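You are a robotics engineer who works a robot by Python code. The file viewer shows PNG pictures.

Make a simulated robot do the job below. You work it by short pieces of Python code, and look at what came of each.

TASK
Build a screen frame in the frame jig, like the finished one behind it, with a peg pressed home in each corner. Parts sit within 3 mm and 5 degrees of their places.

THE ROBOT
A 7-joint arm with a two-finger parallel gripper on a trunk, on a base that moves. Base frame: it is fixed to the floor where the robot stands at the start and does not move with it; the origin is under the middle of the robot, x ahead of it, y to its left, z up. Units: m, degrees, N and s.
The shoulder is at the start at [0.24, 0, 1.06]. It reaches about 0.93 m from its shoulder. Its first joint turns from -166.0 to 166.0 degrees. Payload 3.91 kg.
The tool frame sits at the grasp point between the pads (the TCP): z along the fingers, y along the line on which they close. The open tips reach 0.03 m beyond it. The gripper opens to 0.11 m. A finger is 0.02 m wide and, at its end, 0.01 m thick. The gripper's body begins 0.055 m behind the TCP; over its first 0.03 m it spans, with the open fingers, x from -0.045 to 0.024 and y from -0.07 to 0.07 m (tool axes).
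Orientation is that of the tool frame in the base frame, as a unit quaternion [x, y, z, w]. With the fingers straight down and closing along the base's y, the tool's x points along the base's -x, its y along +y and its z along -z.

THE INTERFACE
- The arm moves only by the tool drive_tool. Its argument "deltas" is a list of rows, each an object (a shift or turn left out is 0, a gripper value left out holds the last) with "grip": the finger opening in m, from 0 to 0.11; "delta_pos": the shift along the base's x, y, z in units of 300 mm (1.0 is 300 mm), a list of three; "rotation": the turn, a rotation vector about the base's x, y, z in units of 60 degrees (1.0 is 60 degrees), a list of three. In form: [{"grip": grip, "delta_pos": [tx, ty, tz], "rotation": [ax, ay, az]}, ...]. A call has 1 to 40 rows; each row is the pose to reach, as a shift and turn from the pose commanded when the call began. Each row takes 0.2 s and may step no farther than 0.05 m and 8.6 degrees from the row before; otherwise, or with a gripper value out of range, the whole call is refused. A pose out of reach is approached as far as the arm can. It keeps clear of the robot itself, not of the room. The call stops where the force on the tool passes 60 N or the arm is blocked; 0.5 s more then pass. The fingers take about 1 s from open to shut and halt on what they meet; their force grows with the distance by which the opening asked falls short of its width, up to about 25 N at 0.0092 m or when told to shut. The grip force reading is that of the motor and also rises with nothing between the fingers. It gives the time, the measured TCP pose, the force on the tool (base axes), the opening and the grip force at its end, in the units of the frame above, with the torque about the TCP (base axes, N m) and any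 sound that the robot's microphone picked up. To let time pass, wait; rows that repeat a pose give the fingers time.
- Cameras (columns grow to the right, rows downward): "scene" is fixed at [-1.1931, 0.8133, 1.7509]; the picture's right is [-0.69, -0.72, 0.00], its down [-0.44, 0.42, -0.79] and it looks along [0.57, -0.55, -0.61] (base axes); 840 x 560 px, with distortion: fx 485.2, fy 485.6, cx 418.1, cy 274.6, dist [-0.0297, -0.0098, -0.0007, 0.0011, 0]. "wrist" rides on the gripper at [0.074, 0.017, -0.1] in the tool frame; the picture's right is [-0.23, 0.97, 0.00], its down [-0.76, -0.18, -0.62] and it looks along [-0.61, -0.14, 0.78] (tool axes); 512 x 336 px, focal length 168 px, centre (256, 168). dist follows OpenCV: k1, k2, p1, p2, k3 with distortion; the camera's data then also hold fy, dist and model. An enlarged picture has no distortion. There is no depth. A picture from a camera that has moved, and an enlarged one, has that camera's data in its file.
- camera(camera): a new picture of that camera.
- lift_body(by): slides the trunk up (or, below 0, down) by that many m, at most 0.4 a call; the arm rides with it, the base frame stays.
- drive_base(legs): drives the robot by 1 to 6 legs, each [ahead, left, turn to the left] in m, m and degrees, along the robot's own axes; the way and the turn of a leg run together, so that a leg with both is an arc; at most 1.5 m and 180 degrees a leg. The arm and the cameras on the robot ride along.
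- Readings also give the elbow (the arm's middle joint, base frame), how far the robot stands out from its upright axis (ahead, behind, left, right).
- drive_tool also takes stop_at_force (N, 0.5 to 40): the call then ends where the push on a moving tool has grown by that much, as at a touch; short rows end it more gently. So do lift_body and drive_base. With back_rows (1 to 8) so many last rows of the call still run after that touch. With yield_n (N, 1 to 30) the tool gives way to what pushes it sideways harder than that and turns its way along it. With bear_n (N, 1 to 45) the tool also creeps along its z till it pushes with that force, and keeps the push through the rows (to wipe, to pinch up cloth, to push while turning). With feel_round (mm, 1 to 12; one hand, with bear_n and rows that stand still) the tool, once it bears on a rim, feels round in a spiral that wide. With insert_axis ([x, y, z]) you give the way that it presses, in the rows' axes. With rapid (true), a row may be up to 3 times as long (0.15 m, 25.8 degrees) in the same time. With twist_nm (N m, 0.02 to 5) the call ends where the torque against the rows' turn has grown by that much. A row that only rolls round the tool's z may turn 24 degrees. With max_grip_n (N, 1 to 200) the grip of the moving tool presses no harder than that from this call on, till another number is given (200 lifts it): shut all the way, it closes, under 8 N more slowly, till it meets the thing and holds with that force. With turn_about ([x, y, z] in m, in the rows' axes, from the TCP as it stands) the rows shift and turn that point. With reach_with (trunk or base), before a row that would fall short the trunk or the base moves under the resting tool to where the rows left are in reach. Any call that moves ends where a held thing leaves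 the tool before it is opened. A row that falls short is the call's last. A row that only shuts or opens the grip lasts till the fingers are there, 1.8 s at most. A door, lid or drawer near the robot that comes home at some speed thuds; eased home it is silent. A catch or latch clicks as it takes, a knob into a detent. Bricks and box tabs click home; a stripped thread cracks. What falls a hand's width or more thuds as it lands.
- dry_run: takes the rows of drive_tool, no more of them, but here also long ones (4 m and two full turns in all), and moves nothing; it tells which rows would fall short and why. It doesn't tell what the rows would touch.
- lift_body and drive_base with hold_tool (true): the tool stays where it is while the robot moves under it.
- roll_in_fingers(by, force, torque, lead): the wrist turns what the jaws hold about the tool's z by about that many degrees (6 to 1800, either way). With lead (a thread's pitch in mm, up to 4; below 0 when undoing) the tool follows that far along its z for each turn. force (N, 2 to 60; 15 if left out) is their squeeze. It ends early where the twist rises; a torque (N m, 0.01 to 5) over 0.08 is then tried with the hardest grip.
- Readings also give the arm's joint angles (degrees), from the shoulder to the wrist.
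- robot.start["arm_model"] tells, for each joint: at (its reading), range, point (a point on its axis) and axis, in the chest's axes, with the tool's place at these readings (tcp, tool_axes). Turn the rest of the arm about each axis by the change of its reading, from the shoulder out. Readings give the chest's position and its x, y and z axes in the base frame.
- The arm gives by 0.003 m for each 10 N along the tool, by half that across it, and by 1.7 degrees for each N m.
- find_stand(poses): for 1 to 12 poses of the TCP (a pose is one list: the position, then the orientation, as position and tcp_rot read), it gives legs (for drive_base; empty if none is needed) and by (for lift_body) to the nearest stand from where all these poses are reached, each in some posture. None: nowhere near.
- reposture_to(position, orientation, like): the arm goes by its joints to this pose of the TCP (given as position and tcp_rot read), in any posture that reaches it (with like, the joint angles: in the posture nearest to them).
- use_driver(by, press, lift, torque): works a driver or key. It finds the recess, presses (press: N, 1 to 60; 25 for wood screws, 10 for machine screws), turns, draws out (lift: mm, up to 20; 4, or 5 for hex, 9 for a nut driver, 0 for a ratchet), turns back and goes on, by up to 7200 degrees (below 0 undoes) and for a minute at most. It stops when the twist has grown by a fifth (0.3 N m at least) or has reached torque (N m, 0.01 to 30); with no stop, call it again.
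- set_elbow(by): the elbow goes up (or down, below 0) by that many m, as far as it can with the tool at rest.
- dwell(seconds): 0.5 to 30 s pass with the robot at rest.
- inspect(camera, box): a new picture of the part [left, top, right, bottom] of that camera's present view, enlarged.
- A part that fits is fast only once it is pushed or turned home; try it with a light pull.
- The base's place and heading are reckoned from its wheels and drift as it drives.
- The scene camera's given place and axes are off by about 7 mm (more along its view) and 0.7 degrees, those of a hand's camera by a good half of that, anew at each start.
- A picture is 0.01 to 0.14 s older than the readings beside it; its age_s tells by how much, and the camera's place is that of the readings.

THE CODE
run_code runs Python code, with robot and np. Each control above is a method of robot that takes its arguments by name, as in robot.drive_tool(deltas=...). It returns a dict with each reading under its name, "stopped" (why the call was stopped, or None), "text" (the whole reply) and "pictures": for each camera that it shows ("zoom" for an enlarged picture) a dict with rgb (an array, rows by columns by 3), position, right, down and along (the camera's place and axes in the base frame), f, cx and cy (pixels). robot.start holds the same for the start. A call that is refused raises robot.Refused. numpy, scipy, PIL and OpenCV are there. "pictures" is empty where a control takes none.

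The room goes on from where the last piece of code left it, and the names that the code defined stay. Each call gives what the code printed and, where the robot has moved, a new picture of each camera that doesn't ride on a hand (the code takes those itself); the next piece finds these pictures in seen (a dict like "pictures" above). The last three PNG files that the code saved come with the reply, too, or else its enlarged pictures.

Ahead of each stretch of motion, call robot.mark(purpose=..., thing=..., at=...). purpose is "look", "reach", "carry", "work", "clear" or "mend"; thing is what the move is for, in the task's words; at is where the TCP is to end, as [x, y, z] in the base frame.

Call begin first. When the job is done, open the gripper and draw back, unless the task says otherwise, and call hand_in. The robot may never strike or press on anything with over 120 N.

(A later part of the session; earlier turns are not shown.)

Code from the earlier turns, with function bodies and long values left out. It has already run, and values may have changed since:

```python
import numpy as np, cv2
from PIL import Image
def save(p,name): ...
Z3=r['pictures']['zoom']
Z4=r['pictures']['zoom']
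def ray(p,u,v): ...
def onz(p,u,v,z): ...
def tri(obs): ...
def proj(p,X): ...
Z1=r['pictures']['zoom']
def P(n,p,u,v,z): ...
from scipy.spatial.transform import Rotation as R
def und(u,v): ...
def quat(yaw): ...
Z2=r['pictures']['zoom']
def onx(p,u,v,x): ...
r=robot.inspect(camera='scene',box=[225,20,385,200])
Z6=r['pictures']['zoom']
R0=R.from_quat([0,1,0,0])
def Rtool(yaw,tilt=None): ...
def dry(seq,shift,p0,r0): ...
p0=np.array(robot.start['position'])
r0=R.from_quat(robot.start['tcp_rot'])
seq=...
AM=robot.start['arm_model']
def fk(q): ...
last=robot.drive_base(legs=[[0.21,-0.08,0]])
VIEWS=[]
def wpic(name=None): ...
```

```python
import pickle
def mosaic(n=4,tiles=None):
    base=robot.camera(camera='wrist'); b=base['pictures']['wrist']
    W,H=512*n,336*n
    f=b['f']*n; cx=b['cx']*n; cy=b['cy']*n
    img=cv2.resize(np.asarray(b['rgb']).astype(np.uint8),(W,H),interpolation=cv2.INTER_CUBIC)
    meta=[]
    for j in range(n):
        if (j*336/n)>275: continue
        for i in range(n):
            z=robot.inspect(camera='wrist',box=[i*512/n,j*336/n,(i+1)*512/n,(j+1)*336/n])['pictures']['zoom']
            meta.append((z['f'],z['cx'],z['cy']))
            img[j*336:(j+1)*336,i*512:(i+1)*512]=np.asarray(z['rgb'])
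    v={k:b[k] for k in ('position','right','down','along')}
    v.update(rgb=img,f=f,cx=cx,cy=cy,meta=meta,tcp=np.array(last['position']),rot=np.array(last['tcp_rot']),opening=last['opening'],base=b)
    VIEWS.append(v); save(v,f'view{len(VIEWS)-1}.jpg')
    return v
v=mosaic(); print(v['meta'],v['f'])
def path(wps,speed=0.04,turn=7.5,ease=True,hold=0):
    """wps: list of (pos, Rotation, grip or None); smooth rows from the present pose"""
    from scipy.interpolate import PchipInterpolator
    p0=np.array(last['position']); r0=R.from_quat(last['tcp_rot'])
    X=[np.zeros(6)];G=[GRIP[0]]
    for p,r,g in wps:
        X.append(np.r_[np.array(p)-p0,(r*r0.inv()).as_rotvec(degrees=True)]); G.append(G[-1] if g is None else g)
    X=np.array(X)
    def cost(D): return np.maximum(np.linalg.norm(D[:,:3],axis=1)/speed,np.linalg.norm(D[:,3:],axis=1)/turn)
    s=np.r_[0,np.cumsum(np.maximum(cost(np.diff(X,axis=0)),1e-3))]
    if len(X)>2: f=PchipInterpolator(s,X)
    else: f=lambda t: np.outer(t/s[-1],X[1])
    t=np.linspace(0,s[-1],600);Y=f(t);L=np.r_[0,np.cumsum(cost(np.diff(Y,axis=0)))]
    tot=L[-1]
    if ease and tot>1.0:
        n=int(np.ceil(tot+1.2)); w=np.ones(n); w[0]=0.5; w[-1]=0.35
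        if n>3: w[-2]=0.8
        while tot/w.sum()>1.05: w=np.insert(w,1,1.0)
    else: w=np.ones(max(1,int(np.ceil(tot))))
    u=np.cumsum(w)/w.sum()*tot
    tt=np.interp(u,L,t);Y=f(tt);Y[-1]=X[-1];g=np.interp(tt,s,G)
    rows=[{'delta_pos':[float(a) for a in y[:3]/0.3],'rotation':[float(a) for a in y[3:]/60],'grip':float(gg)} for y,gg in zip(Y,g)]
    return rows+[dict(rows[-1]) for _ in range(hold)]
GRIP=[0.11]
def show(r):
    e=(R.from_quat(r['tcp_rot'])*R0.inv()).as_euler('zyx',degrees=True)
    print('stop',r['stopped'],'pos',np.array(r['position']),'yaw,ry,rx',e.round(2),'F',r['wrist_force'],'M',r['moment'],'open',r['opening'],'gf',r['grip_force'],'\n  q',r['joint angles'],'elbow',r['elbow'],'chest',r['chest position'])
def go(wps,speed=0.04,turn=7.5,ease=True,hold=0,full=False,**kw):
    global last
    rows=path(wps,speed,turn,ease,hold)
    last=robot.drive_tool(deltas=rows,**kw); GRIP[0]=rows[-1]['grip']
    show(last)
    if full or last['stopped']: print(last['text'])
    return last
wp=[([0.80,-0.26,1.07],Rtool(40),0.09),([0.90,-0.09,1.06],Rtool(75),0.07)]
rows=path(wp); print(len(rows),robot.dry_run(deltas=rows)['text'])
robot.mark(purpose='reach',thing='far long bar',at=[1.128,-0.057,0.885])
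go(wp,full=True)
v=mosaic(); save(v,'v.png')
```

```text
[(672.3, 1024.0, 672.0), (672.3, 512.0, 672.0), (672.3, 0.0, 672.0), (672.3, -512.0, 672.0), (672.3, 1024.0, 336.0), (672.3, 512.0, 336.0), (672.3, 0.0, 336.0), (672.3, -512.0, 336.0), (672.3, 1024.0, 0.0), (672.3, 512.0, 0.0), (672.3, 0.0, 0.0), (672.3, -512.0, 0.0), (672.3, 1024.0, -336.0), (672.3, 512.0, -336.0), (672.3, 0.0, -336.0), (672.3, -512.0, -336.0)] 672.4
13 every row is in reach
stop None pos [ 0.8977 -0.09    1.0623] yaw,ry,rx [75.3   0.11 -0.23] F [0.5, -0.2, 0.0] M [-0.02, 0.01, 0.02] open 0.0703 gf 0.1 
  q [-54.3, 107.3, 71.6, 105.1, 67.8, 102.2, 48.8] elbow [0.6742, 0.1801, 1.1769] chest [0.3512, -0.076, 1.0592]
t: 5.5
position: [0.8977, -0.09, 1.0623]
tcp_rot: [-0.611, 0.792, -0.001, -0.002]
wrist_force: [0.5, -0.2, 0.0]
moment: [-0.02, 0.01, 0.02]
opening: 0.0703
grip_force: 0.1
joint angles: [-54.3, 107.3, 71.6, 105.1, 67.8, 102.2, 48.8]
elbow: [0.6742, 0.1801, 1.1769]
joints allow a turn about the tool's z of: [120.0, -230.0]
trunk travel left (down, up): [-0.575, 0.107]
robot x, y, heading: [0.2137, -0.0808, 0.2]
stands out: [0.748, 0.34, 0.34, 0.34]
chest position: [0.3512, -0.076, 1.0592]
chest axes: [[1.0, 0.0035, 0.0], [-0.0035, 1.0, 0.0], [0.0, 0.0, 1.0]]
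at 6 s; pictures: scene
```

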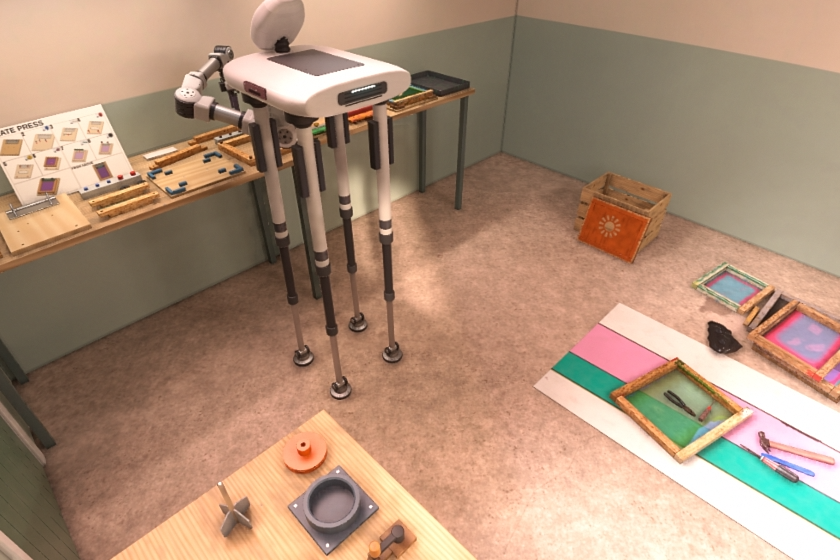

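View /workdir/runs/start0/view1.jpg

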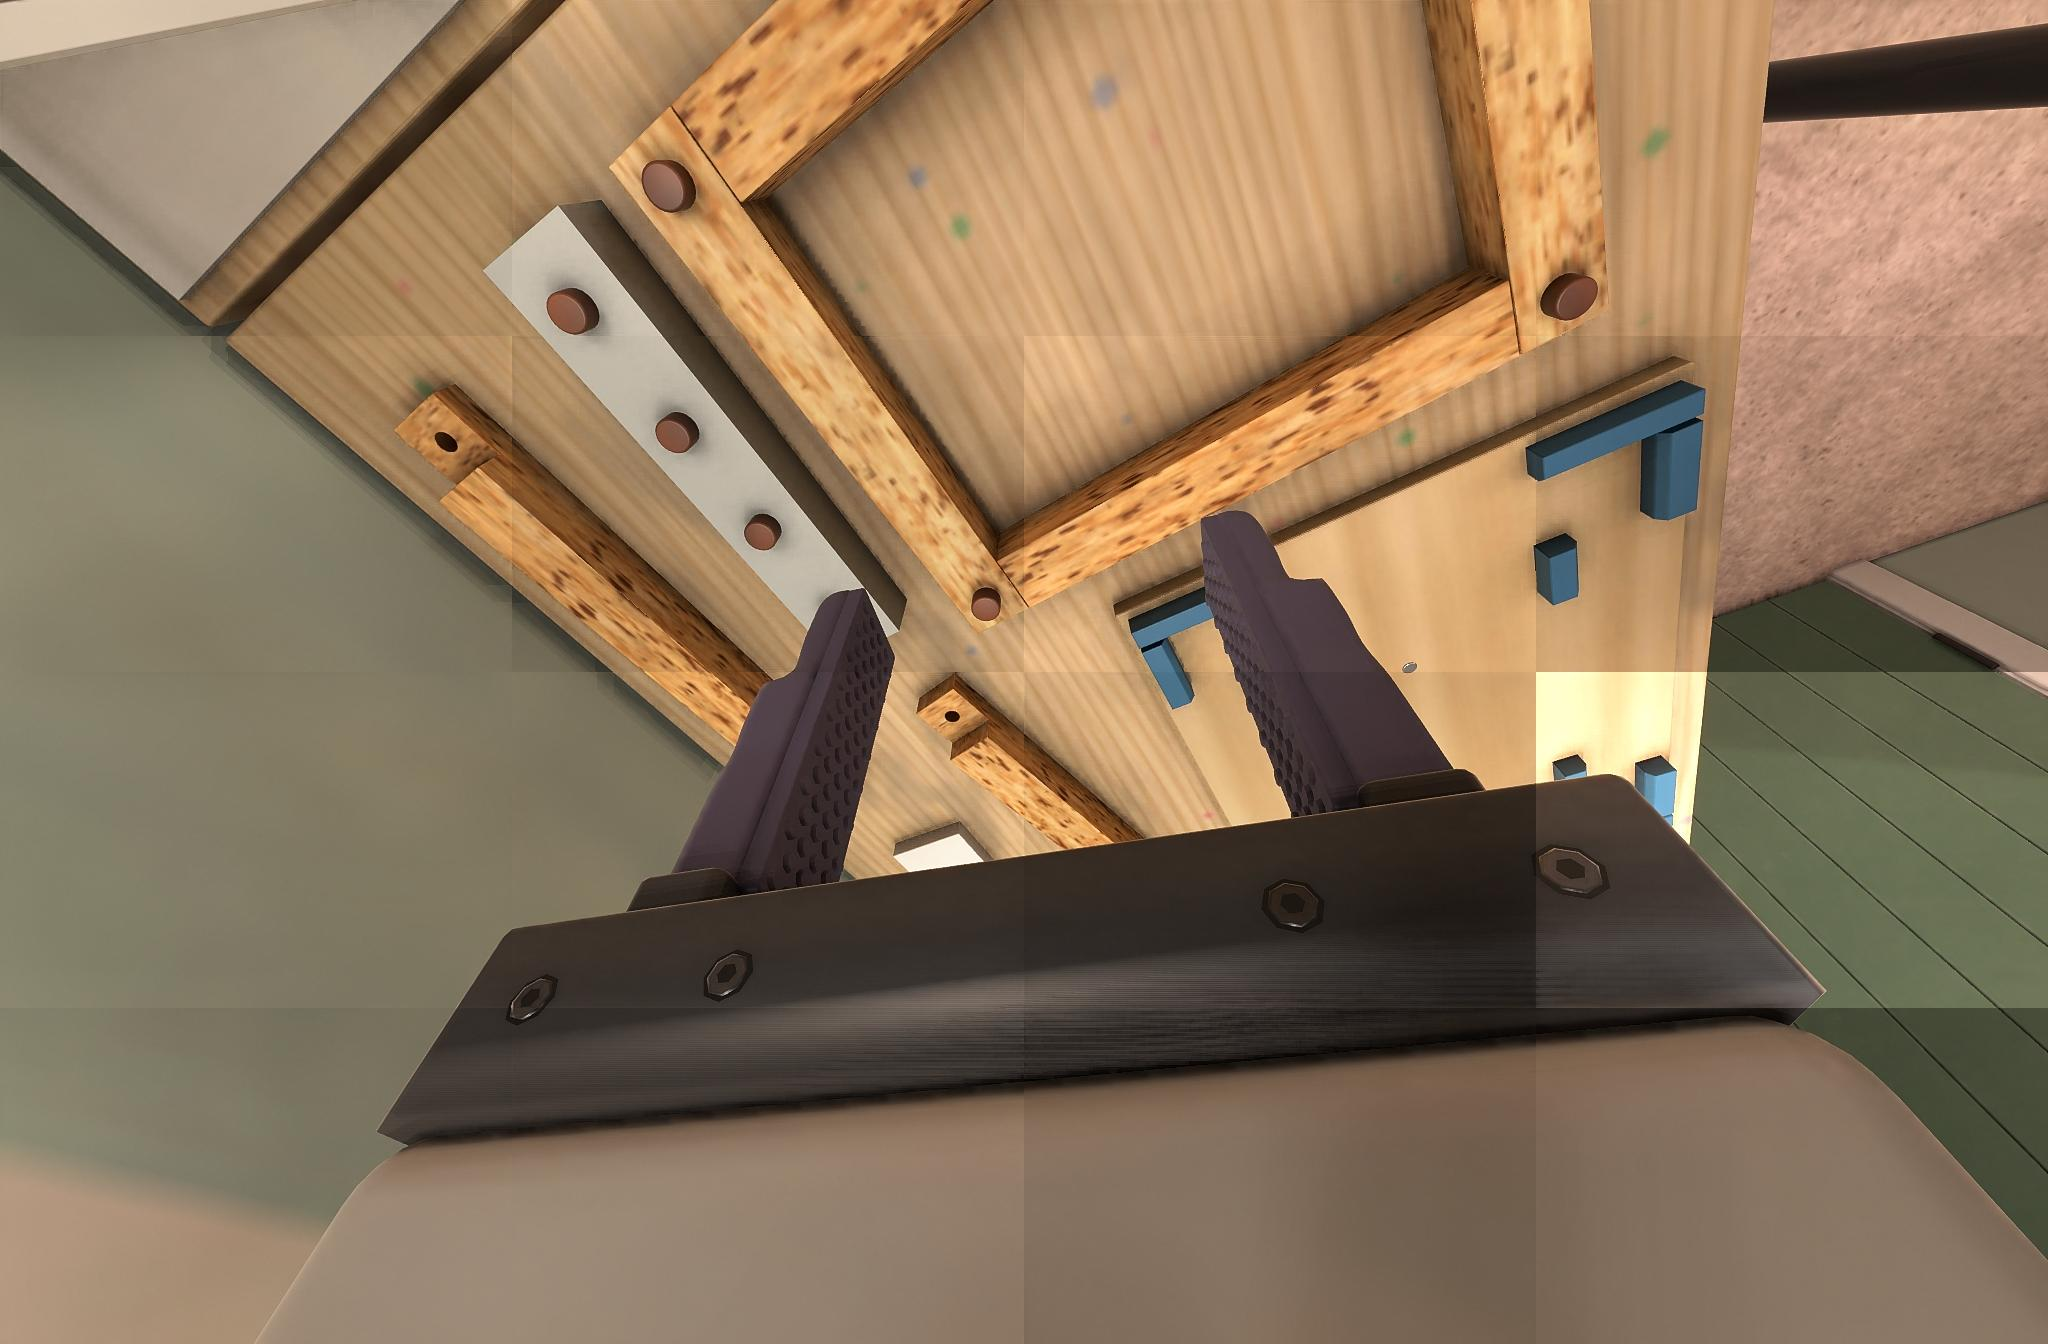

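View /workdir/runs/start0/view0.jpg

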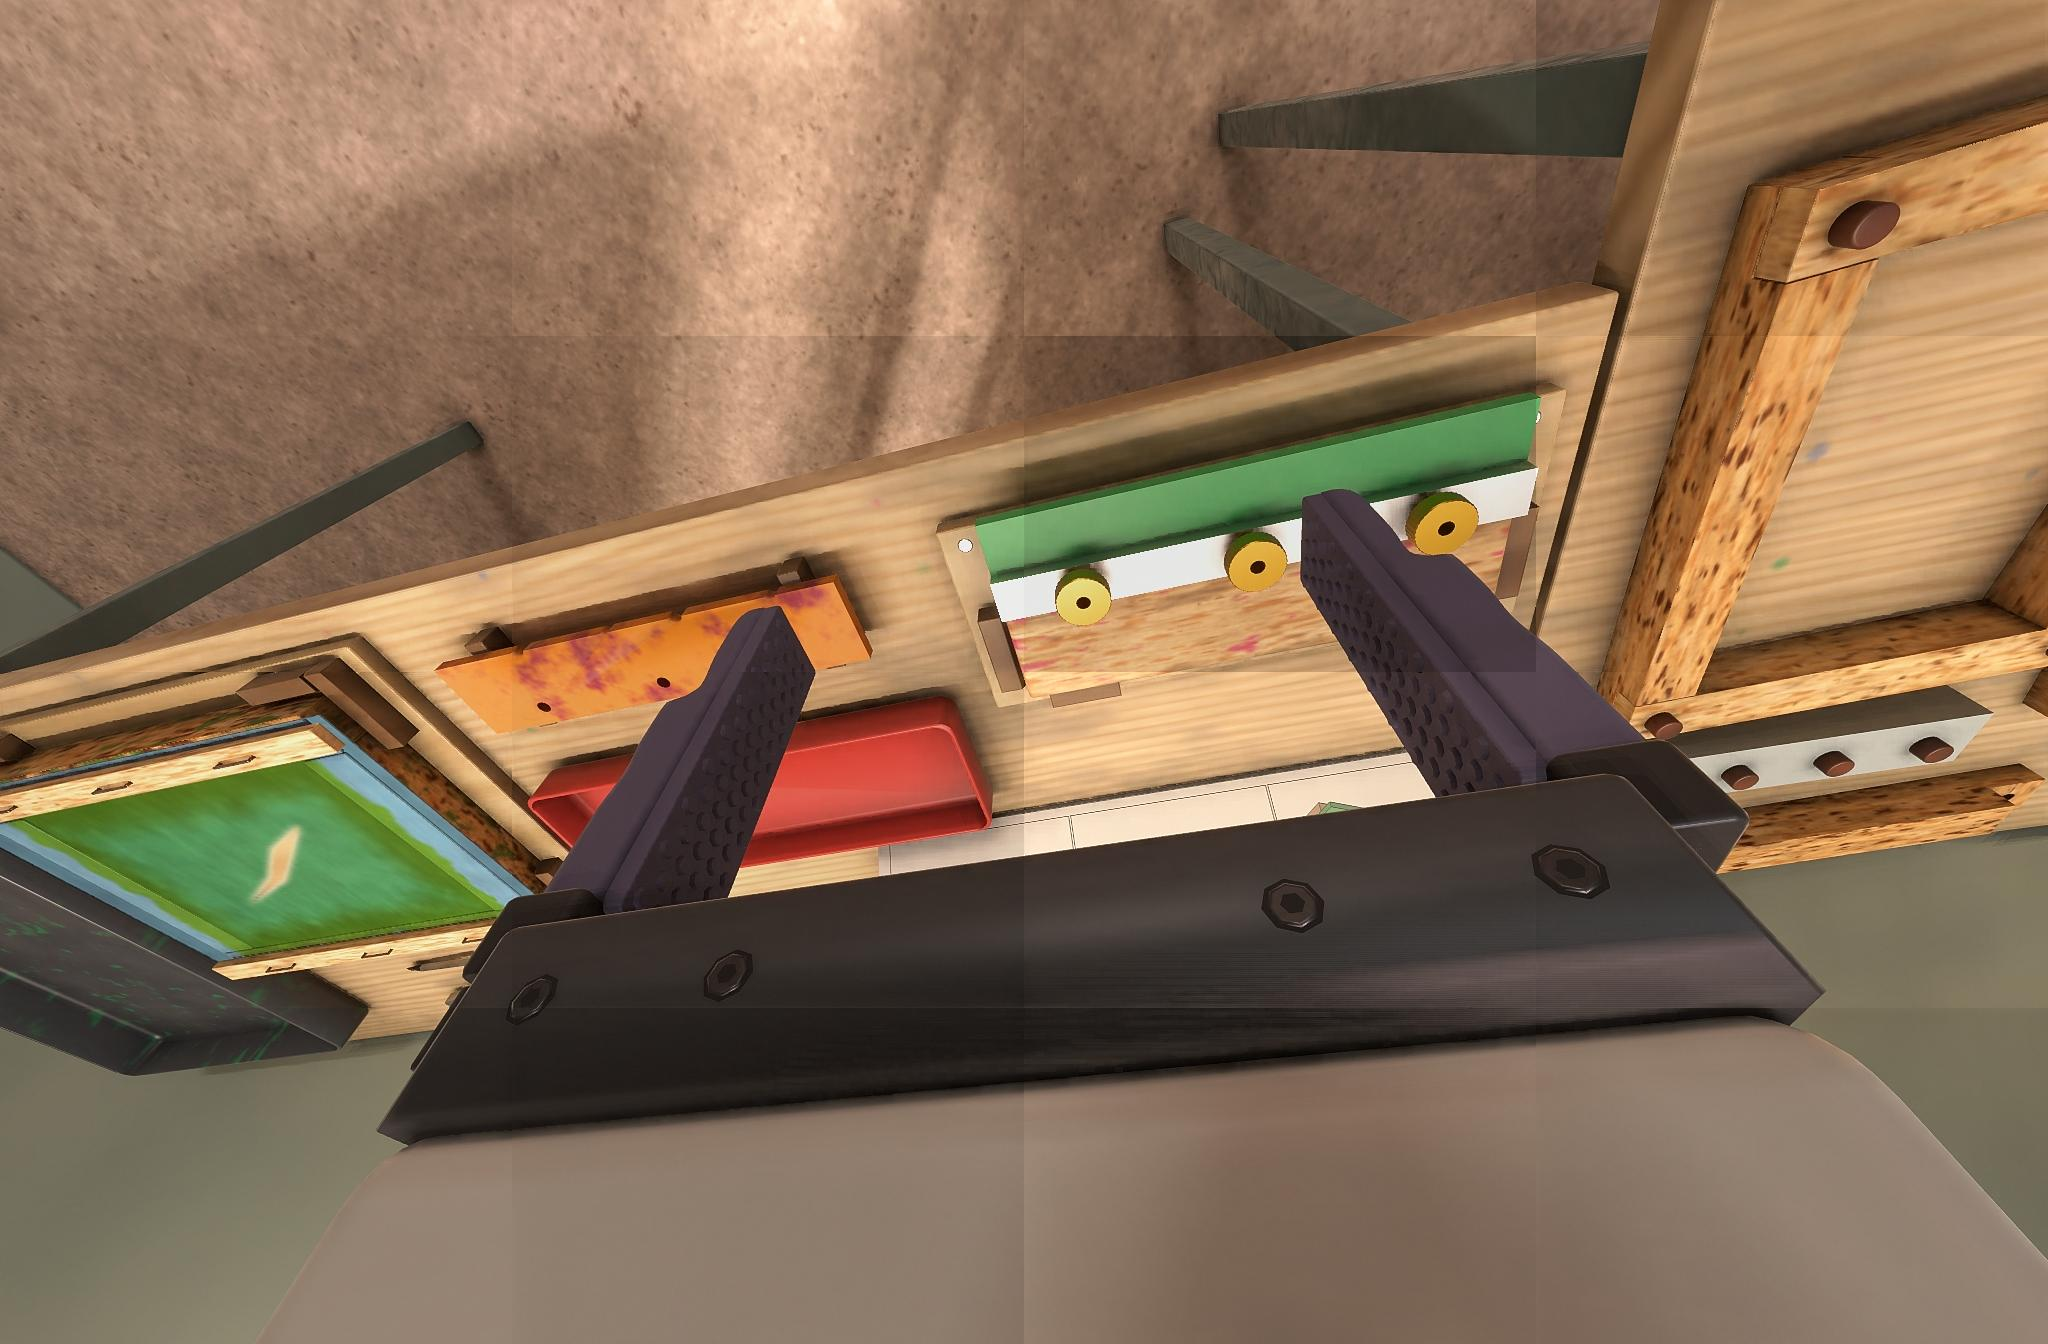

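```python
from PIL import ImageDraw
def sheet(items,name='s.png',r=30,k=4,cols=6):
    n=len(items);rows=(n+cols-1)//cols;s=2*r*k
    im=Image.new('RGB',(cols*s,rows*s))
    for i,(lab,p,u,v) in enumerate(items):
        a=np.asarray(p['rgb']).astype(np.uint8)
        M=np.array([[k,0,-(u-0.5)*k+r*k-0.5],[0,k,-(v-0.5)*k+r*k-0.5]],float)
        c=cv2.warpAffine(a,M,(s,s),flags=cv2.INTER_CUBIC)
        if c.mean()<75: c=(255*(c/255.)**0.6).astype(np.uint8)
        c=Image.fromarray(c);d=ImageDraw.Draw(c);m=r*k
        for x0,x1 in ((-14,-4),(4,14)):
            d.line([m+x0,m,m+x1,m],fill=(0,255,255));d.line([m,m+x0,m,m+x1],fill=(0,255,255))
        d.rectangle([0,0,s-1,s-1],outline=(255,255,255))
        d.rectangle([0,0,s,12],fill=(0,0,0));d.text((2,0),f'{lab} {u:.1f},{v:.1f}',fill=(255,255,0))
        im.paste(c,((i%cols)*s,(i//cols)*s))
    im.save(name)
CAM={'v0':VIEWS[0],'v1':VIEWS[1],'Z1':Z1,'Z3':Z3,'Z4':Z4}
OBS={}
def add(cam,**kw):
    for n,uv in kw.items(): OBS[(cam,n)]=uv
def osheet(cams,name='s.png',**kw):
    sheet([(f'{c}:{n}',CAM[c],*uv) for (c,n),uv in OBS.items() if c in cams],name,**kw)
add('v0',fFR=(1661,727),p4=(1740,778),p3=(1835,765),p2=(1935,750),blkNL=(1993,713),BL=(2008,797),fNR=(1873,224),tLn=(778,607),tLf=(815,671),tRn=(1303,497),tRf=(1301,578))
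add('v1',fFR=(663,186),p4=(568,312),p3=(674,434),p2=(761,533),blkNL=(899,631),BR=(446,441),AR=(952,716),fFL=(986,606),fNL=(1577,298),sR=(1409,667),blkNR=(558,206),blkFR=(483,270),tLn=(863,589),tLf=(895,657),tRn=(1202,518),tRf=(1205,597))
osheet(['v0','v1'])
add('Z3',fFR=(400,181),p4=(345,163),p3=(281,181),p2=(214,201),p1=(146,219),blkNL=(126,247),blkFL=(100,232),blkNR=(393,172),fFL=(151,259),fNL=(358,363),BR=(272,158),AR=(20,293),sR=(53,450))
add('Z1',BL=(330,190),AL=(134,313),sL=(293,369))
add('Z4',CL=(169,291),CR=(520,178),DL=(228,358),DR=(589,240))
osheet(['Z3','Z1','Z4'],'s2.png',r=20,k=6)
```

```text
at 6 s; pictures: s.png, s2.png
```

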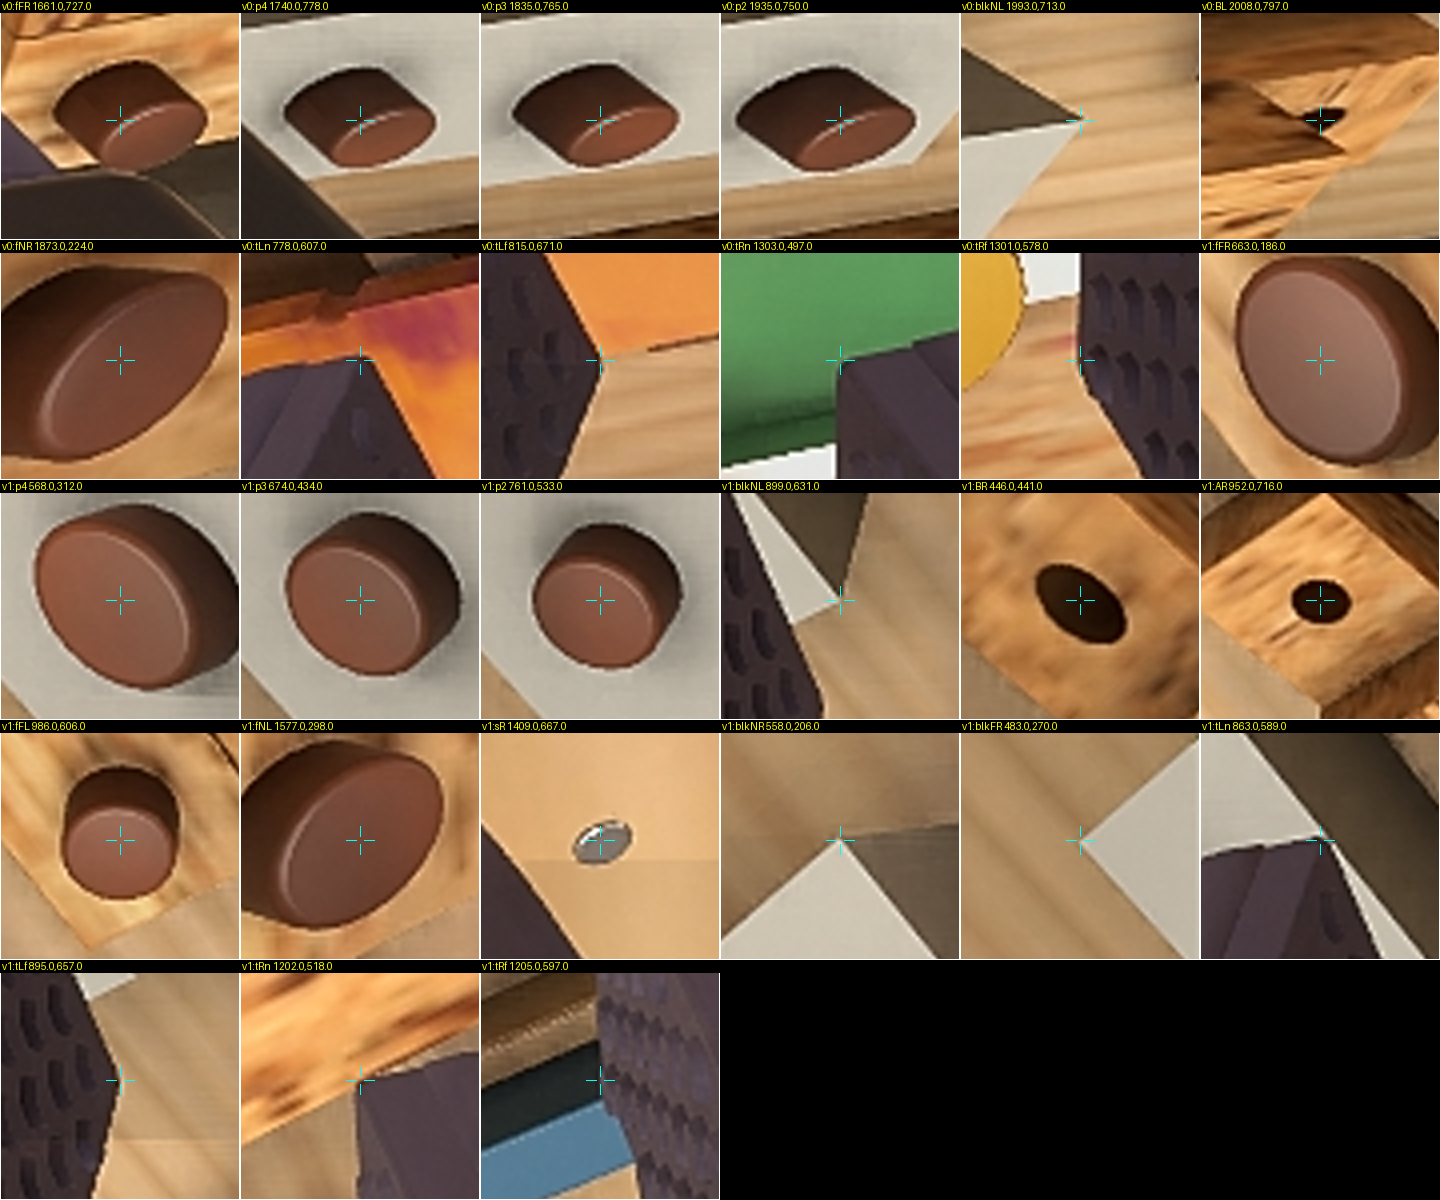

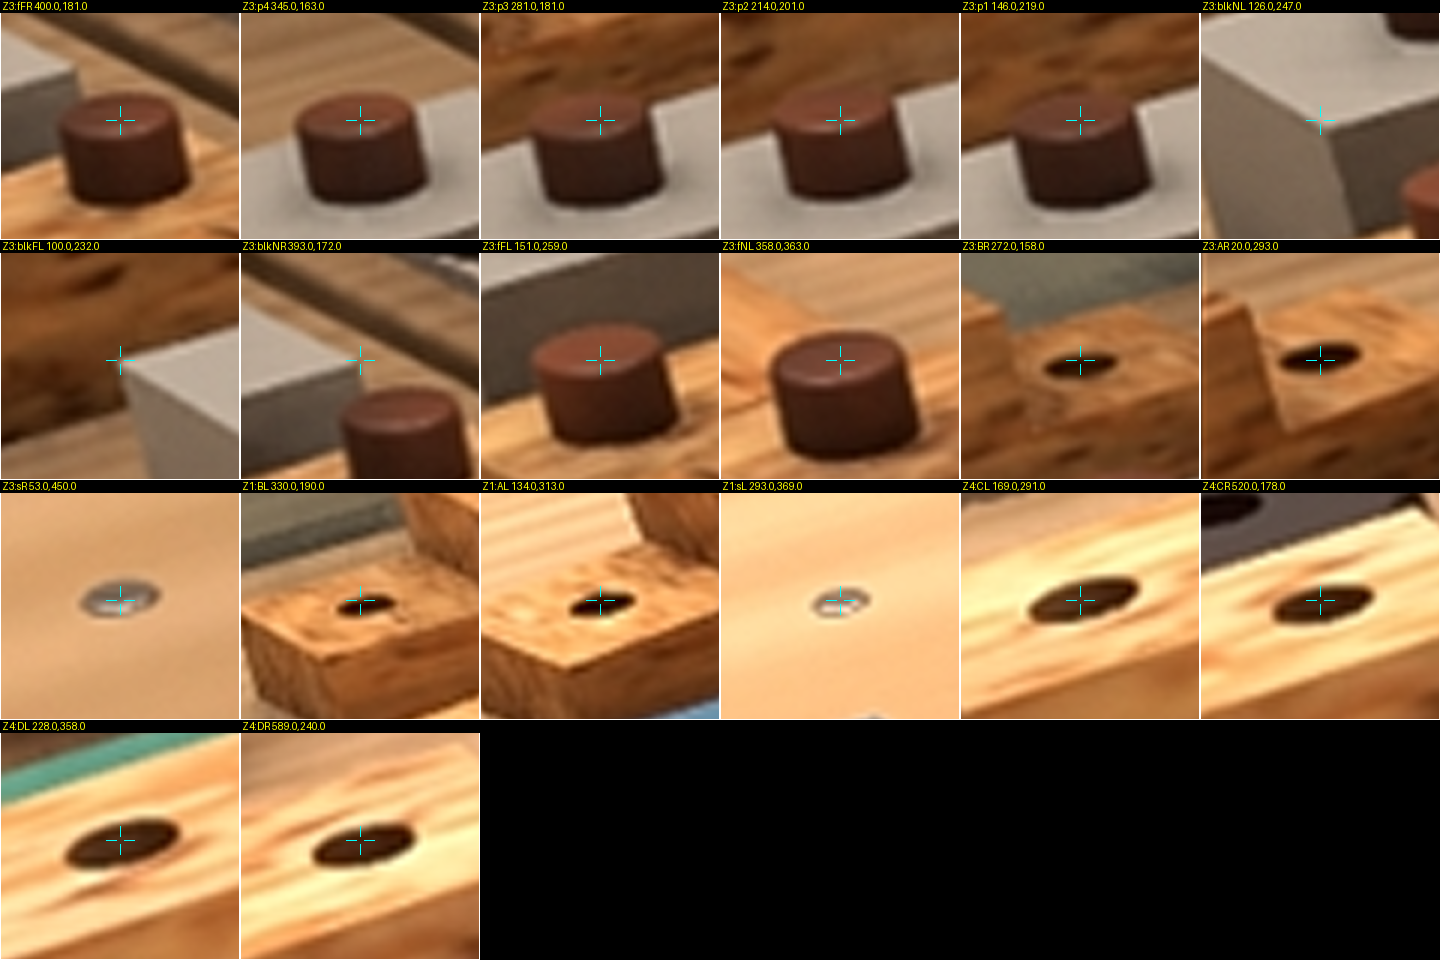

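```python
from scipy.optimize import least_squares
add('v0',fFR=(1669.2,731.2),p4=(1746,782.3),p3=(1842.5,769),p2=(1942,754.8),blkNL=(1993.5,713.3),BL=(2008,796.8),fNR=(1876.3,225.5),tLn=(780,605.5),tLf=(815.7,672),tRn=(1301.7,497.5),tRf=(1300.5,582))
add('v1',fFR=(663.2,187),p4=(566,314.2),p3=(672.3,436.5),p2=(760,536.5),blkNL=(898.5,631),BR=(446.2,442),AR=(952.2,716.3),fFL=(985.8,609),fNL=(1577,298.5),sR=(1409.5,667.7),blkNR=(557.7,205.7),blkFR=(483.3,270.3),tLn=(864,587.7),tLf=(895,658),tRn=(1200.3,518.3),tRf=(1205.5,602))
add('Z3',fFR=(399.7,180.3),p4=(344.3,162.3),p3=(279.5,180.3),p2=(213,199.7),p1=(145,218.3),blkNL=(126.7,248.3),blkFL=(100,232.3),blkNR=(392.5,173),fFL=(150.3,257.5),fNL=(357.7,362.5),BR=(272,158.8),AR=(20,292.7),sR=(53,449.7))
add('Z1',BL=(330.8,190.7),AL=(134.3,313.6),sL=(293.2,369.3))
add('Z4',CL=(169.6,291),CR=(520.5,178.8),DL=(228.3,358.6),DR=(589.6,240.8))
def camR(p):
    M=np.array([p['right'],p['down'],p['along']]).T
    U,_,Vt=np.linalg.svd(M);return U@Vt
def mount():
    ts=[];rs=[]
    for v in VIEWS:
        Rt=R.from_quat(v['rot']); ts.append(Rt.inv().apply(v['position']-v['tcp'])); rs.append((Rt.inv()*R.from_matrix(camR(v))).as_quat())
    return np.mean(ts,0),R.from_quat(rs).mean().as_matrix()
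print(mount())
ZG={'ptop':['p1','p2','p3','p4'],'ftop':['fFR','fFL','fNL','fNR'],'blk':['blkNL','blkNR','blkFL','blkFR'],'lap':['AL','AR','BL','BR'],'scr':['sL','sR']}
PT={}
def corr(p,t,w):
    Rc=camR(p);q=dict(p);Rn=Rc@R.from_rotvec(w).as_matrix()
    q['position']=np.array(p['position'])+Rc@t;q['right'],q['down'],q['along']=Rn.T
    return q
def BA(verbose=True,sv=(0.0004,0.08)):
    global CC,HE,SC,FING,TM,RM
    TM,RM=mount()
    cnt={}
    for (c,n) in OBS:
        if n[:2] not in('tL','tR'): cnt.setdefault(n,[]).append(c)
    ing={n:g for g,l in ZG.items() for n in l}
    names=[n for n in cnt if len(cnt[n])>1 or (n in ing and any(len(cnt.get(m,[]))>1 for m in ZG[ing[n]]))]
    wv=sorted({c for c,n in OBS if c[0]=='v'})
    X0=[]
    for n in names:
        if n in PT: X0.append(PT[n])
        elif len(cnt[n])>1: X0.append(tri([(CAM[c],*OBS[(c,n)]) for c in cnt[n]])[0])
        else: X0.append(onz(CAM[cnt[n][0]],*OBS[(cnt[n][0],n)],0.87))
    x0=np.r_[np.zeros(12),0.01,0.03,0,np.zeros(6*len(wv)),np.ravel(X0)]
    o=15+6*len(wv)
    def cams(x):
        C={}
        for c in CAM:
            if c in wv:
                k=15+6*wv.index(c);C[c]=corr(CAM[c],x[:3]+x[k:k+3],x[3:6]+x[k+3:k+6])
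            elif c[0]=='v': C[c]=corr(CAM[c],x[:3],x[3:6])
            else: C[c]=corr(CAM[c],x[6:9],x[9:12])
        return C
    def res(x,lab=False):
        C=cams(x);X=dict(zip(names,x[o:].reshape(-1,3)));r=[];L=[]
        tc=corr({'position':TM,'right':RM[:,0],'down':RM[:,1],'along':RM[:,2],'f':1,'cx':0,'cy':0},x[:3],x[3:6])
        for (c,n),uv in OBS.items():
            if n[:2] in('tL','tR'):
                P=[x[12] if n[2]=='n' else -x[12],(CAM[c]['opening']/2+x[14])*(1 if n[1]=='R' else -1),x[13]]
                e=proj(tc,P)*CAM[c]['f']+[CAM[c]['cx'],CAM[c]['cy']]-uv; r+=list(e/1.5)
            elif n in X:
                e=proj(C[c],X[n])-uv; r+=list(e/0.7)
            else: continue
            L.append((c,n,e))
        for g,l in ZG.items():
            zs=np.array([X[n][2] for n in l if n in X])
            if len(zs)>1: r+=list((zs-zs.mean())/0.0002)
        r+=list(x[:3]/0.003)+list(x[3:6]/np.radians(0.35))+list(x[6:9]/0.012)+list(x[9:12]/np.radians(0.7))
        r+=[(x[12]-0.01)/0.001,(x[13]-0.03)/0.002,x[14]/0.001]
        pv=x[15:o].reshape(-1,6);r+=list((pv[:,:3]/sv[0]).ravel())+list((pv[:,3:]/np.radians(sv[1])).ravel())
        return L if lab else np.array(r)
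    s=least_squares(res,x0,x_scale=0.001,loss='soft_l1',f_scale=2.0)
    x=s.x;CC=cams(x);HE=x[:6];SC=x[6:12];FING=x[12:15]
    PT.update(dict(zip(names,x[o:].reshape(-1,3))))
    cov=np.linalg.inv(s.jac.T@s.jac);sd=np.sqrt(np.diag(cov))
    print('cost',s.cost,'HE t(tool) mm',RM@x[:3]*1000,'sd',sd[:3]*1000,'rot',np.degrees(x[3:6]),np.degrees(sd[3:6]));print('scene',x[6:9]*1000,np.degrees(x[9:12]),'finger',x[12:15],sd[12:15])
    for i,c in enumerate(wv): print(c,x[15+6*i:18+6*i]*1000,np.degrees(x[18+6*i:21+6*i]))
    if verbose:
        for i,n in enumerate(names): print(n,PT[n],(sd[o+3*i:o+3*i+3]*1000).round(1),len(cnt[n]))
    print('big res',[(c,n,e.round(1)) for c,n,e in res(x,True) if np.abs(e).max()>1.5])
BA()
```

```text
(array([ 0.0737,  0.0161, -0.1016]), array([[-0.2278, -0.7614, -0.607 ],
       [ 0.9737, -0.1784, -0.1418],
       [-0.0003, -0.6233,  0.782 ]]))
cost 700.5684745979926 HE t(tool) mm [ 1.3636 -1.5642  7.4628] sd [0.5494 1.6587 2.246 ] rot [-0.319   0.1051  0.2977] [0.3126 0.1956 0.1516]
scene [-57.9393 -44.996  156.8412] [ 0.2136 -0.0745  0.7806] finger [ 0.0096  0.027  -0.0005] [0.0002 0.0024 0.0005]
v0 [-0.3914  0.3388  0.1951] [-0.0735 -0.0358  1.0171]
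v1 [0.6021 0.1538 0.1886] [ 0.0083  0.0412 -0.0129]
fFR [ 0.9633 -0.197   0.9085] [1.9 1.3 4.2] 3
p4 [ 1.0048 -0.1845  0.9258] [1.6 1.2 3.3] 3
p3 [ 1.0026 -0.1404  0.9259] [2.2 1.3 3.3] 3
p2 [ 1.0027 -0.0951  0.9259] [2.3 1.9 3.3] 3
blkNL [ 1.0155 -0.0333  0.8963] [2.8 2.3 4.1] 3
BL [1.12   0.0398 0.8875] [3.9 3.3 4.4] 2
fNR [ 0.7288 -0.2351  0.9086] [1.4 2.2 4.2] 1
BR [ 1.1094 -0.1804  0.8879] [3.7 1.5 4.4] 2
AR [1.011  0.0404 0.888 ] [2.6 3.1 4.4] 2
fFL [ 0.953  -0.0221  0.9088] [1.7 2.3 4.2] 2
fNL [ 0.7224 -0.0348  0.9086] [1.7 2.3 4.2] 2
sR [0.7882 0.1243 0.8863] [1.3 4.1 4.3] 2
blkNR [ 1.0001 -0.2104  0.8966] [2.  1.4 4.1] 2
blkFR [ 1.0368 -0.21    0.8965] [2.4 1.4 4.1] 1
p1 [ 0.9758 -0.0345  0.9259] [3.6 3.4 3.3] 1
blkFL [ 1.0519 -0.0336  0.8965] [3.5 2.5 4.1] 1
AL [0.9747 0.2631 0.8878] [5.2 5.7 4.4] 1
sL [0.7893 0.2158 0.8863] [2.4 5.3 4.3] 1
big res [('v0', 'fFR', array([ 54.1, -15.9])), ('v0', 'p4', array([-1.2,  4.3])), ('v0', 'p3', array([-3.7,  0.9])), ('v0', 'p2', array([-5. ,  0.1])), ('v0', 'blkNL', array([ 1.8, -0.9])), ('v0', 'tLn', array([-2.1,  1.7])), ('v0', 'tLf', array([-0.1,  2.9])), ('v0', 'tRn', array([ 1.3, -2.2])), ('v0', 'tRf', array([ 0.3, -2.2])), ('v1', 'fFR', array([-3.8, -0.5])), ('v1', 'p4', array([ 2.1, -0.7])), ('v1', 'p3', array([10. ,  1.1])), ('v1', 'p2', array([12.5,  7. ])), ('v1', 'blkNL', array([-39.7,  -1.3])), ('v1', 'tLf', array([1.9, 0.9])), ('v1', 'tRn', array([-2.3, -0.6])), ('v1', 'tRf', array([-1. , -3.3])), ('Z3', 'p4', array([ -1.8, -18.9])), ('Z3', 'p3', array([  2. , -18.2])), ('Z3', 'p2', array([  2.4, -18.7])), ('Z3', 'blkNR', array([-0.4,  5.9])), ('Z3', 'fFL', array([0.1, 3. ])), ('Z3', 'BR', array([0.1, 3. ])), ('Z3', 'AR', array([0.3, 3.3])), ('Z1', 'BL', array([ 0.6, -4.8]))]
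at 6 s; pictures: none, as the robot has not moved
```

```python
del OBS[('v0','p4')]
add('v0',p3=(1746,782.3),p2=(1842.5,769),p1=(1942,754.8))
PT.clear();BA()
for v in VIEWS:
    Rt=R.from_quat(v['rot']); print(Rt.inv().apply(v['position']-v['tcp']))
for v in VIEWS: print(v['tcp'],v['rot'],v['position'])
print(last['position'],last['tcp_rot'],last['joint angles'])
r=robot.camera(camera='wrist');print(r.keys())
```

```text
cost 8.207987894275984 HE t(tool) mm [ 2.5289 -0.9438  3.8964] sd [0.3541 1.2781 1.7866] rot [ 0.2654 -0.0102 -0.2528] [0.1891 0.1231 0.0934]
scene [6.2802 2.4631 0.8781] [ 0.2277  0.0509 -0.28  ] finger [0.0099 0.0283 0.001 ] [0.0002 0.0019 0.0004]
v0 [ 0.0359 -0.0547 -0.0274] [0.0044 0.0195 0.0127]
v1 [-0.0699 -0.0005 -0.0203] [ 0.0092 -0.0173 -0.0217]
fFR [ 0.9719 -0.2043  0.8907] [0.9 0.9 2.3] 3
p3 [ 1.0296 -0.1437  0.8906] [1.1 1.  2.4] 3
p2 [ 1.0284 -0.0936  0.8907] [1.1 1.1 2.4] 3
blkNL [ 1.0081 -0.0194  0.8815] [1.1 1.2 2.5] 3
BL [1.1169 0.0628 0.8667] [1.5 1.6 2.6] 2
fNR [ 0.7228 -0.2197  0.8907] [0.7 1.  2.4] 1
p4 [ 1.0306 -0.1934  0.8906] [1.1 1.  2.4] 2
BR [ 1.1336 -0.1863  0.8667] [1.7 1.2 2.5] 2
AR [1.0222 0.0527 0.8667] [1.2 1.4 2.5] 2
fFL [ 0.9597 -0.0151  0.8907] [0.9 1.2 2.4] 2
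fNL [ 0.7109 -0.031   0.8908] [1.  1.  2.3] 2
sR [0.7806 0.1415 0.8639] [1.  1.5 2.5] 2
blkNR [ 1.0112 -0.2186  0.8815] [1.1 1.  2.5] 2
blkFR [ 1.0507 -0.218   0.8815] [1.3 1.1 2.5] 1
p1 [ 1.027  -0.0436  0.8907] [1.2 1.2 2.4] 2
blkFL [ 1.0478 -0.0191  0.8815] [2.1 1.4 2.5] 1
AL [0.9685 0.2965 0.8667] [2.6 2.2 2.6] 1
sL [0.7783 0.2412 0.8639] [2.1 1.9 2.5] 1
big res [('v1', 'tRf', array([ 0.7, -2.1]))]
[ 0.0738  0.0154 -0.1033]
[ 0.0736  0.0168 -0.0999]
[ 0.7118 -0.5164  1.0719] [-0.001  1.     0.     0.   ] [ 0.638  -0.5011  1.1752]
[ 0.8977 -0.09    1.0623] [-0.611  0.792 -0.001 -0.002] [ 0.863  -0.1565  1.1625]
[0.8977, -0.09, 1.0623] [-0.611, 0.792, -0.001, -0.002] [-54.3, 107.3, 71.6, 105.1, 67.8, 102.2, 48.8]
dict_keys(['stopped', 'text', 'taken', 'pictures'])
at 6 s; pictures: none, as the robot has not moved
```

```python
def mount():
    ts=[];rs=[]
    for v in VIEWS[1:]:
        Rt=R.from_quat(v['rot']); ts.append(Rt.inv().apply(v['position']-v['tcp'])); rs.append((Rt.inv()*R.from_matrix(camR(v))).as_quat())
    return np.median(ts,0),R.from_quat(rs).mean().as_matrix()
BA()
c=CC['v1'];zb=PT['BR'][2]-0.015
for n,u,v,z in [('bench corner',228,342,zb),('bench edge',718,762,zb),('bench2 corner',180,298,zb),('shadow',214,360,zb),('shadow',600,690,zb),('shadow2',0,168,zb),
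 ('B lap far corner',394,432,zb+0.015),('B lap near corner',440,389,zb+0.015),('B bottom near',455,384,zb),('B top far',441,499,zb+0.03),('B top near',477,469,zb+0.03),
 ('poster foot',466,0,zb),('front edge',1772,0,zb),('front edge',1690,840,zb),('jig NR top',1675,363,zb+0.012),('jig FR top',1118,615,zb+0.012)]:
    print(n,onz(c,u,v,z))
Image.fromarray(VIEWS[1]['rgb'][130:700,0:800]).resize((1600,1140),Image.BICUBIC).save('c.png')
r=robot.inspect(camera='scene',box=[160,30,290,150]); save(r['pictures']['zoom'],'z1.png')
```

```text
cost 8.00372044614314 HE t(tool) mm [ 2.7331 -1.7989  3.1278] sd [0.353  1.2288 1.7318] rot [ 0.196  -0.0014 -0.2822] [0.1866 0.123  0.0937]
scene [ 8.165   2.6084 -1.526 ] [ 0.2286  0.0158 -0.2775] finger [0.0099 0.0287 0.0008] [0.0002 0.0018 0.0004]
v0 [ 0.0382 -0.0021 -0.0217] [-0.0081  0.0136  0.0305]
v1 [-0.0299 -0.029  -0.0047] [ 0.0185 -0.0079 -0.0186]
fFR [ 0.973  -0.2044  0.8912] [0.9 0.9 2.3] 3
p3 [ 1.0307 -0.1438  0.8911] [1.1 1.  2.4] 3
p2 [ 1.0294 -0.0936  0.8912] [1.1 1.1 2.4] 3
blkNL [ 1.0091 -0.0192  0.882 ] [1.1 1.2 2.4] 3
BL [1.1181 0.0631 0.8672] [1.5 1.6 2.5] 2
fNR [ 0.7231 -0.2203  0.8912] [0.7 1.  2.3] 1
p4 [ 1.0317 -0.1935  0.8912] [1.1 1.  2.4] 2
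BR [ 1.1348 -0.1864  0.8673] [1.7 1.2 2.5] 2
AR [1.0232 0.053  0.8672] [1.2 1.4 2.5] 2
fFL [ 0.9607 -0.015   0.8912] [0.9 1.2 2.3] 2
fNL [ 0.7115 -0.0311  0.8912] [1.  1.  2.3] 2
sR [0.7812 0.1418 0.8645] [1.  1.5 2.4] 2
blkNR [ 1.0123 -0.2188  0.882 ] [1.1 1.  2.4] 2
blkFR [ 1.0518 -0.2181  0.882 ] [1.3 1.1 2.4] 1
p1 [ 1.028  -0.0435  0.8913] [1.2 1.2 2.4] 2
blkFL [ 1.0489 -0.019   0.882 ] [2.1 1.4 2.4] 1
AL [0.9694 0.297  0.8672] [2.6 2.2 2.5] 1
sL [0.7789 0.2416 0.8645] [2.1 1.9 2.4] 1
big res [('v1', 'tRf', array([ 0.5, -2.3]))]
bench corner [ 1.1905 -0.2572  0.8523]
bench edge [1.187  0.0273 0.8523]
bench2 corner [ 1.1895 -0.2751  0.8523]
shadow [ 1.2036 -0.2561  0.8523]
shadow [ 1.2058 -0.051   0.8523]
shadow2 [ 1.1994 -0.3279  0.8523]
B lap far corner [ 1.1507 -0.1996  0.8673]
B lap near corner [ 1.1164 -0.2017  0.8673]
B bottom near [ 1.1216 -0.2021  0.8523]
B top far [ 1.1462 -0.1701  0.8823]
B top near [ 1.12   -0.1716  0.8823]
poster foot [ 1.008  -0.2768  0.8523]
front edge [ 0.6319 -0.0793  0.8523]
front edge [0.6225 0.4133 0.8523]
jig NR top [0.661  0.0267 0.8643]
jig FR top [0.9109 0.0347 0.8643]
at 6 s; pictures: c.png, z1.png
```

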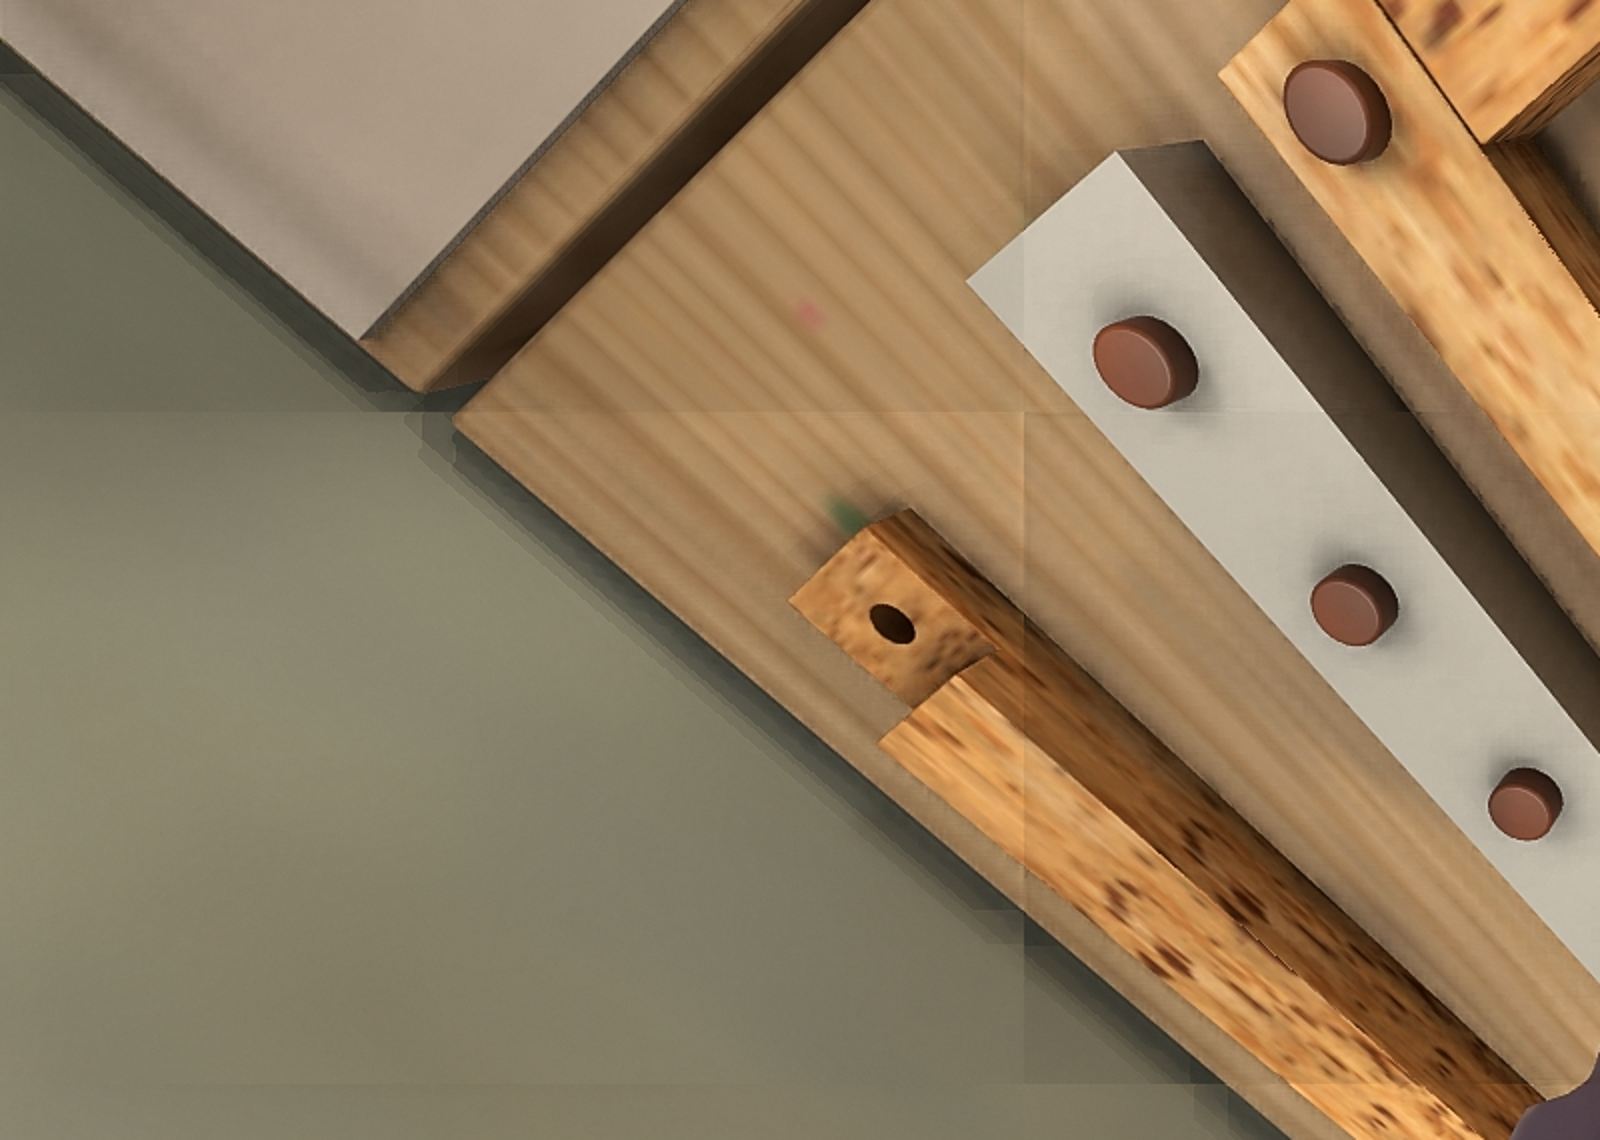

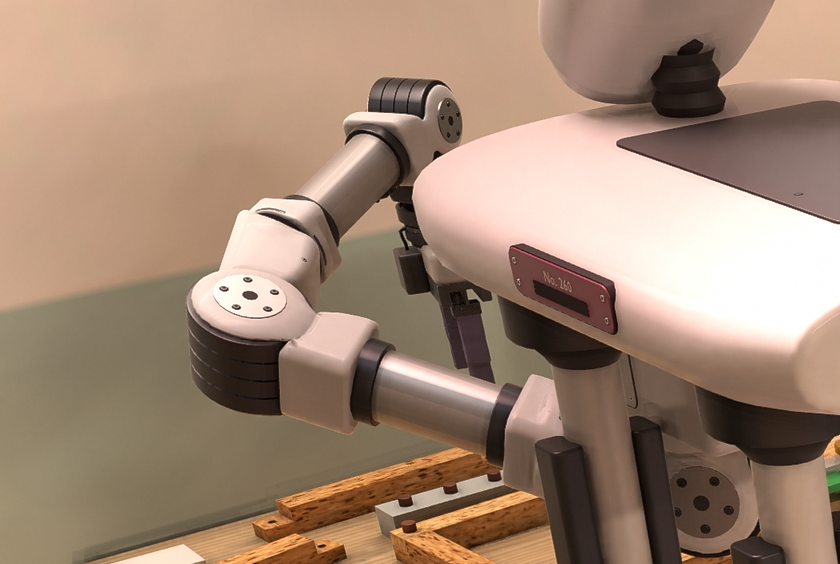

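```python
def toolcam(v):
    return corr({'position':TM,'right':RM[:,0],'down':RM[:,1],'along':RM[:,2],'f':v['f'],'cx':v['cx'],'cy':v['cy']},HE[:3],HE[3:])
tc=toolcam(VIEWS[1])
for n,u,v in [('railL front',512,930),('railR front',1620,775)]:
    print(n,onz(tc,u,v,-0.055))
x=onz(tc,512,930,-0.055)[0]
for n,u,v in [('railL back',377,1131),('railR back',1827,992),('bodyL',360,1190),('bodyL',255,1343),('bodyR',1860,1060),('bodyR',2047,1258)]:
    print(n,onx(tc,u,v,x),onx(tc,u,v,0.024),onx(tc,u,v,0.012))
print('carrier',onz(toolcam(VIEWS[0]),1745,820,-0.055),onz(toolcam(VIEWS[0]),1675,742,-0.047))
print('finger step',onx(tc,1320,579,0.01),onx(tc,1290,578,0.01),onx(tc,1455,770,0.01),onx(tc,1250,512,0.008))
```

```text
railL front [ 0.0206 -0.0578 -0.055 ]
railR front [ 0.0204  0.0572 -0.055 ]
railL back [ 0.0206 -0.0584 -0.0748] [ 0.024  -0.0539 -0.0761] [ 0.012  -0.0697 -0.0714]
railR back [ 0.0206  0.0573 -0.0748] [ 0.024   0.0547 -0.0761] [ 0.012   0.0638 -0.0714]
bodyL [ 0.0206 -0.056  -0.0793] [ 0.024  -0.0517 -0.0804] [ 0.012  -0.067  -0.0766]
bodyL [ 0.0206 -0.0568 -0.0886] [ 0.024  -0.0524 -0.0891] [ 0.012  -0.0679 -0.0873]
bodyR [ 0.0206  0.0557 -0.0789] [ 0.024   0.0532 -0.08  ] [ 0.012   0.062  -0.0761]
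bodyR [ 0.0206  0.056  -0.0884] [ 0.024   0.0535 -0.0889] [ 0.012   0.0624 -0.0871]
carrier [ 0.0109  0.0708 -0.055 ] [ 0.0139  0.0692 -0.047 ]
finger step [ 0.01    0.0496 -0.0005] [0.01   0.0454 0.0015] [ 0.01    0.0503 -0.0434] [0.008  0.0463 0.0307]
at 6 s; pictures: none, as the robot has not moved
```

```python
robot.mark(purpose='reach',thing='far long bar',at=[1.1265,-0.0617,0.889])
go([([1.05,-0.068,1.015],Rtool(90),0.06),([1.115,-0.0625,0.955],Rtool(93.8),0.056)])
v=mosaic();CAM['v2']=v
print(R.from_quat(v['rot']).inv().apply(v['position']-v['tcp']))
```

```text
stop None pos [ 1.1156 -0.0619  0.9528] yaw,ry,rx [93.24 -0.07  0.25] F [0.0, -0.2, 0.3] M [0.0, -0.02, 0.01] open 0.0564 gf 0.0 
  q [-28.8, 99.5, 89.7, 54.9, 82.7, 95.7, 60.3] elbow [0.7786, 0.0653, 1.1193] chest [0.3513, -0.0761, 1.0592]
[ 0.076   0.0177 -0.1021]
at 8 s; pictures: scene, 086_zoom.png, 087_zoom.png, 088_zoom.png
```

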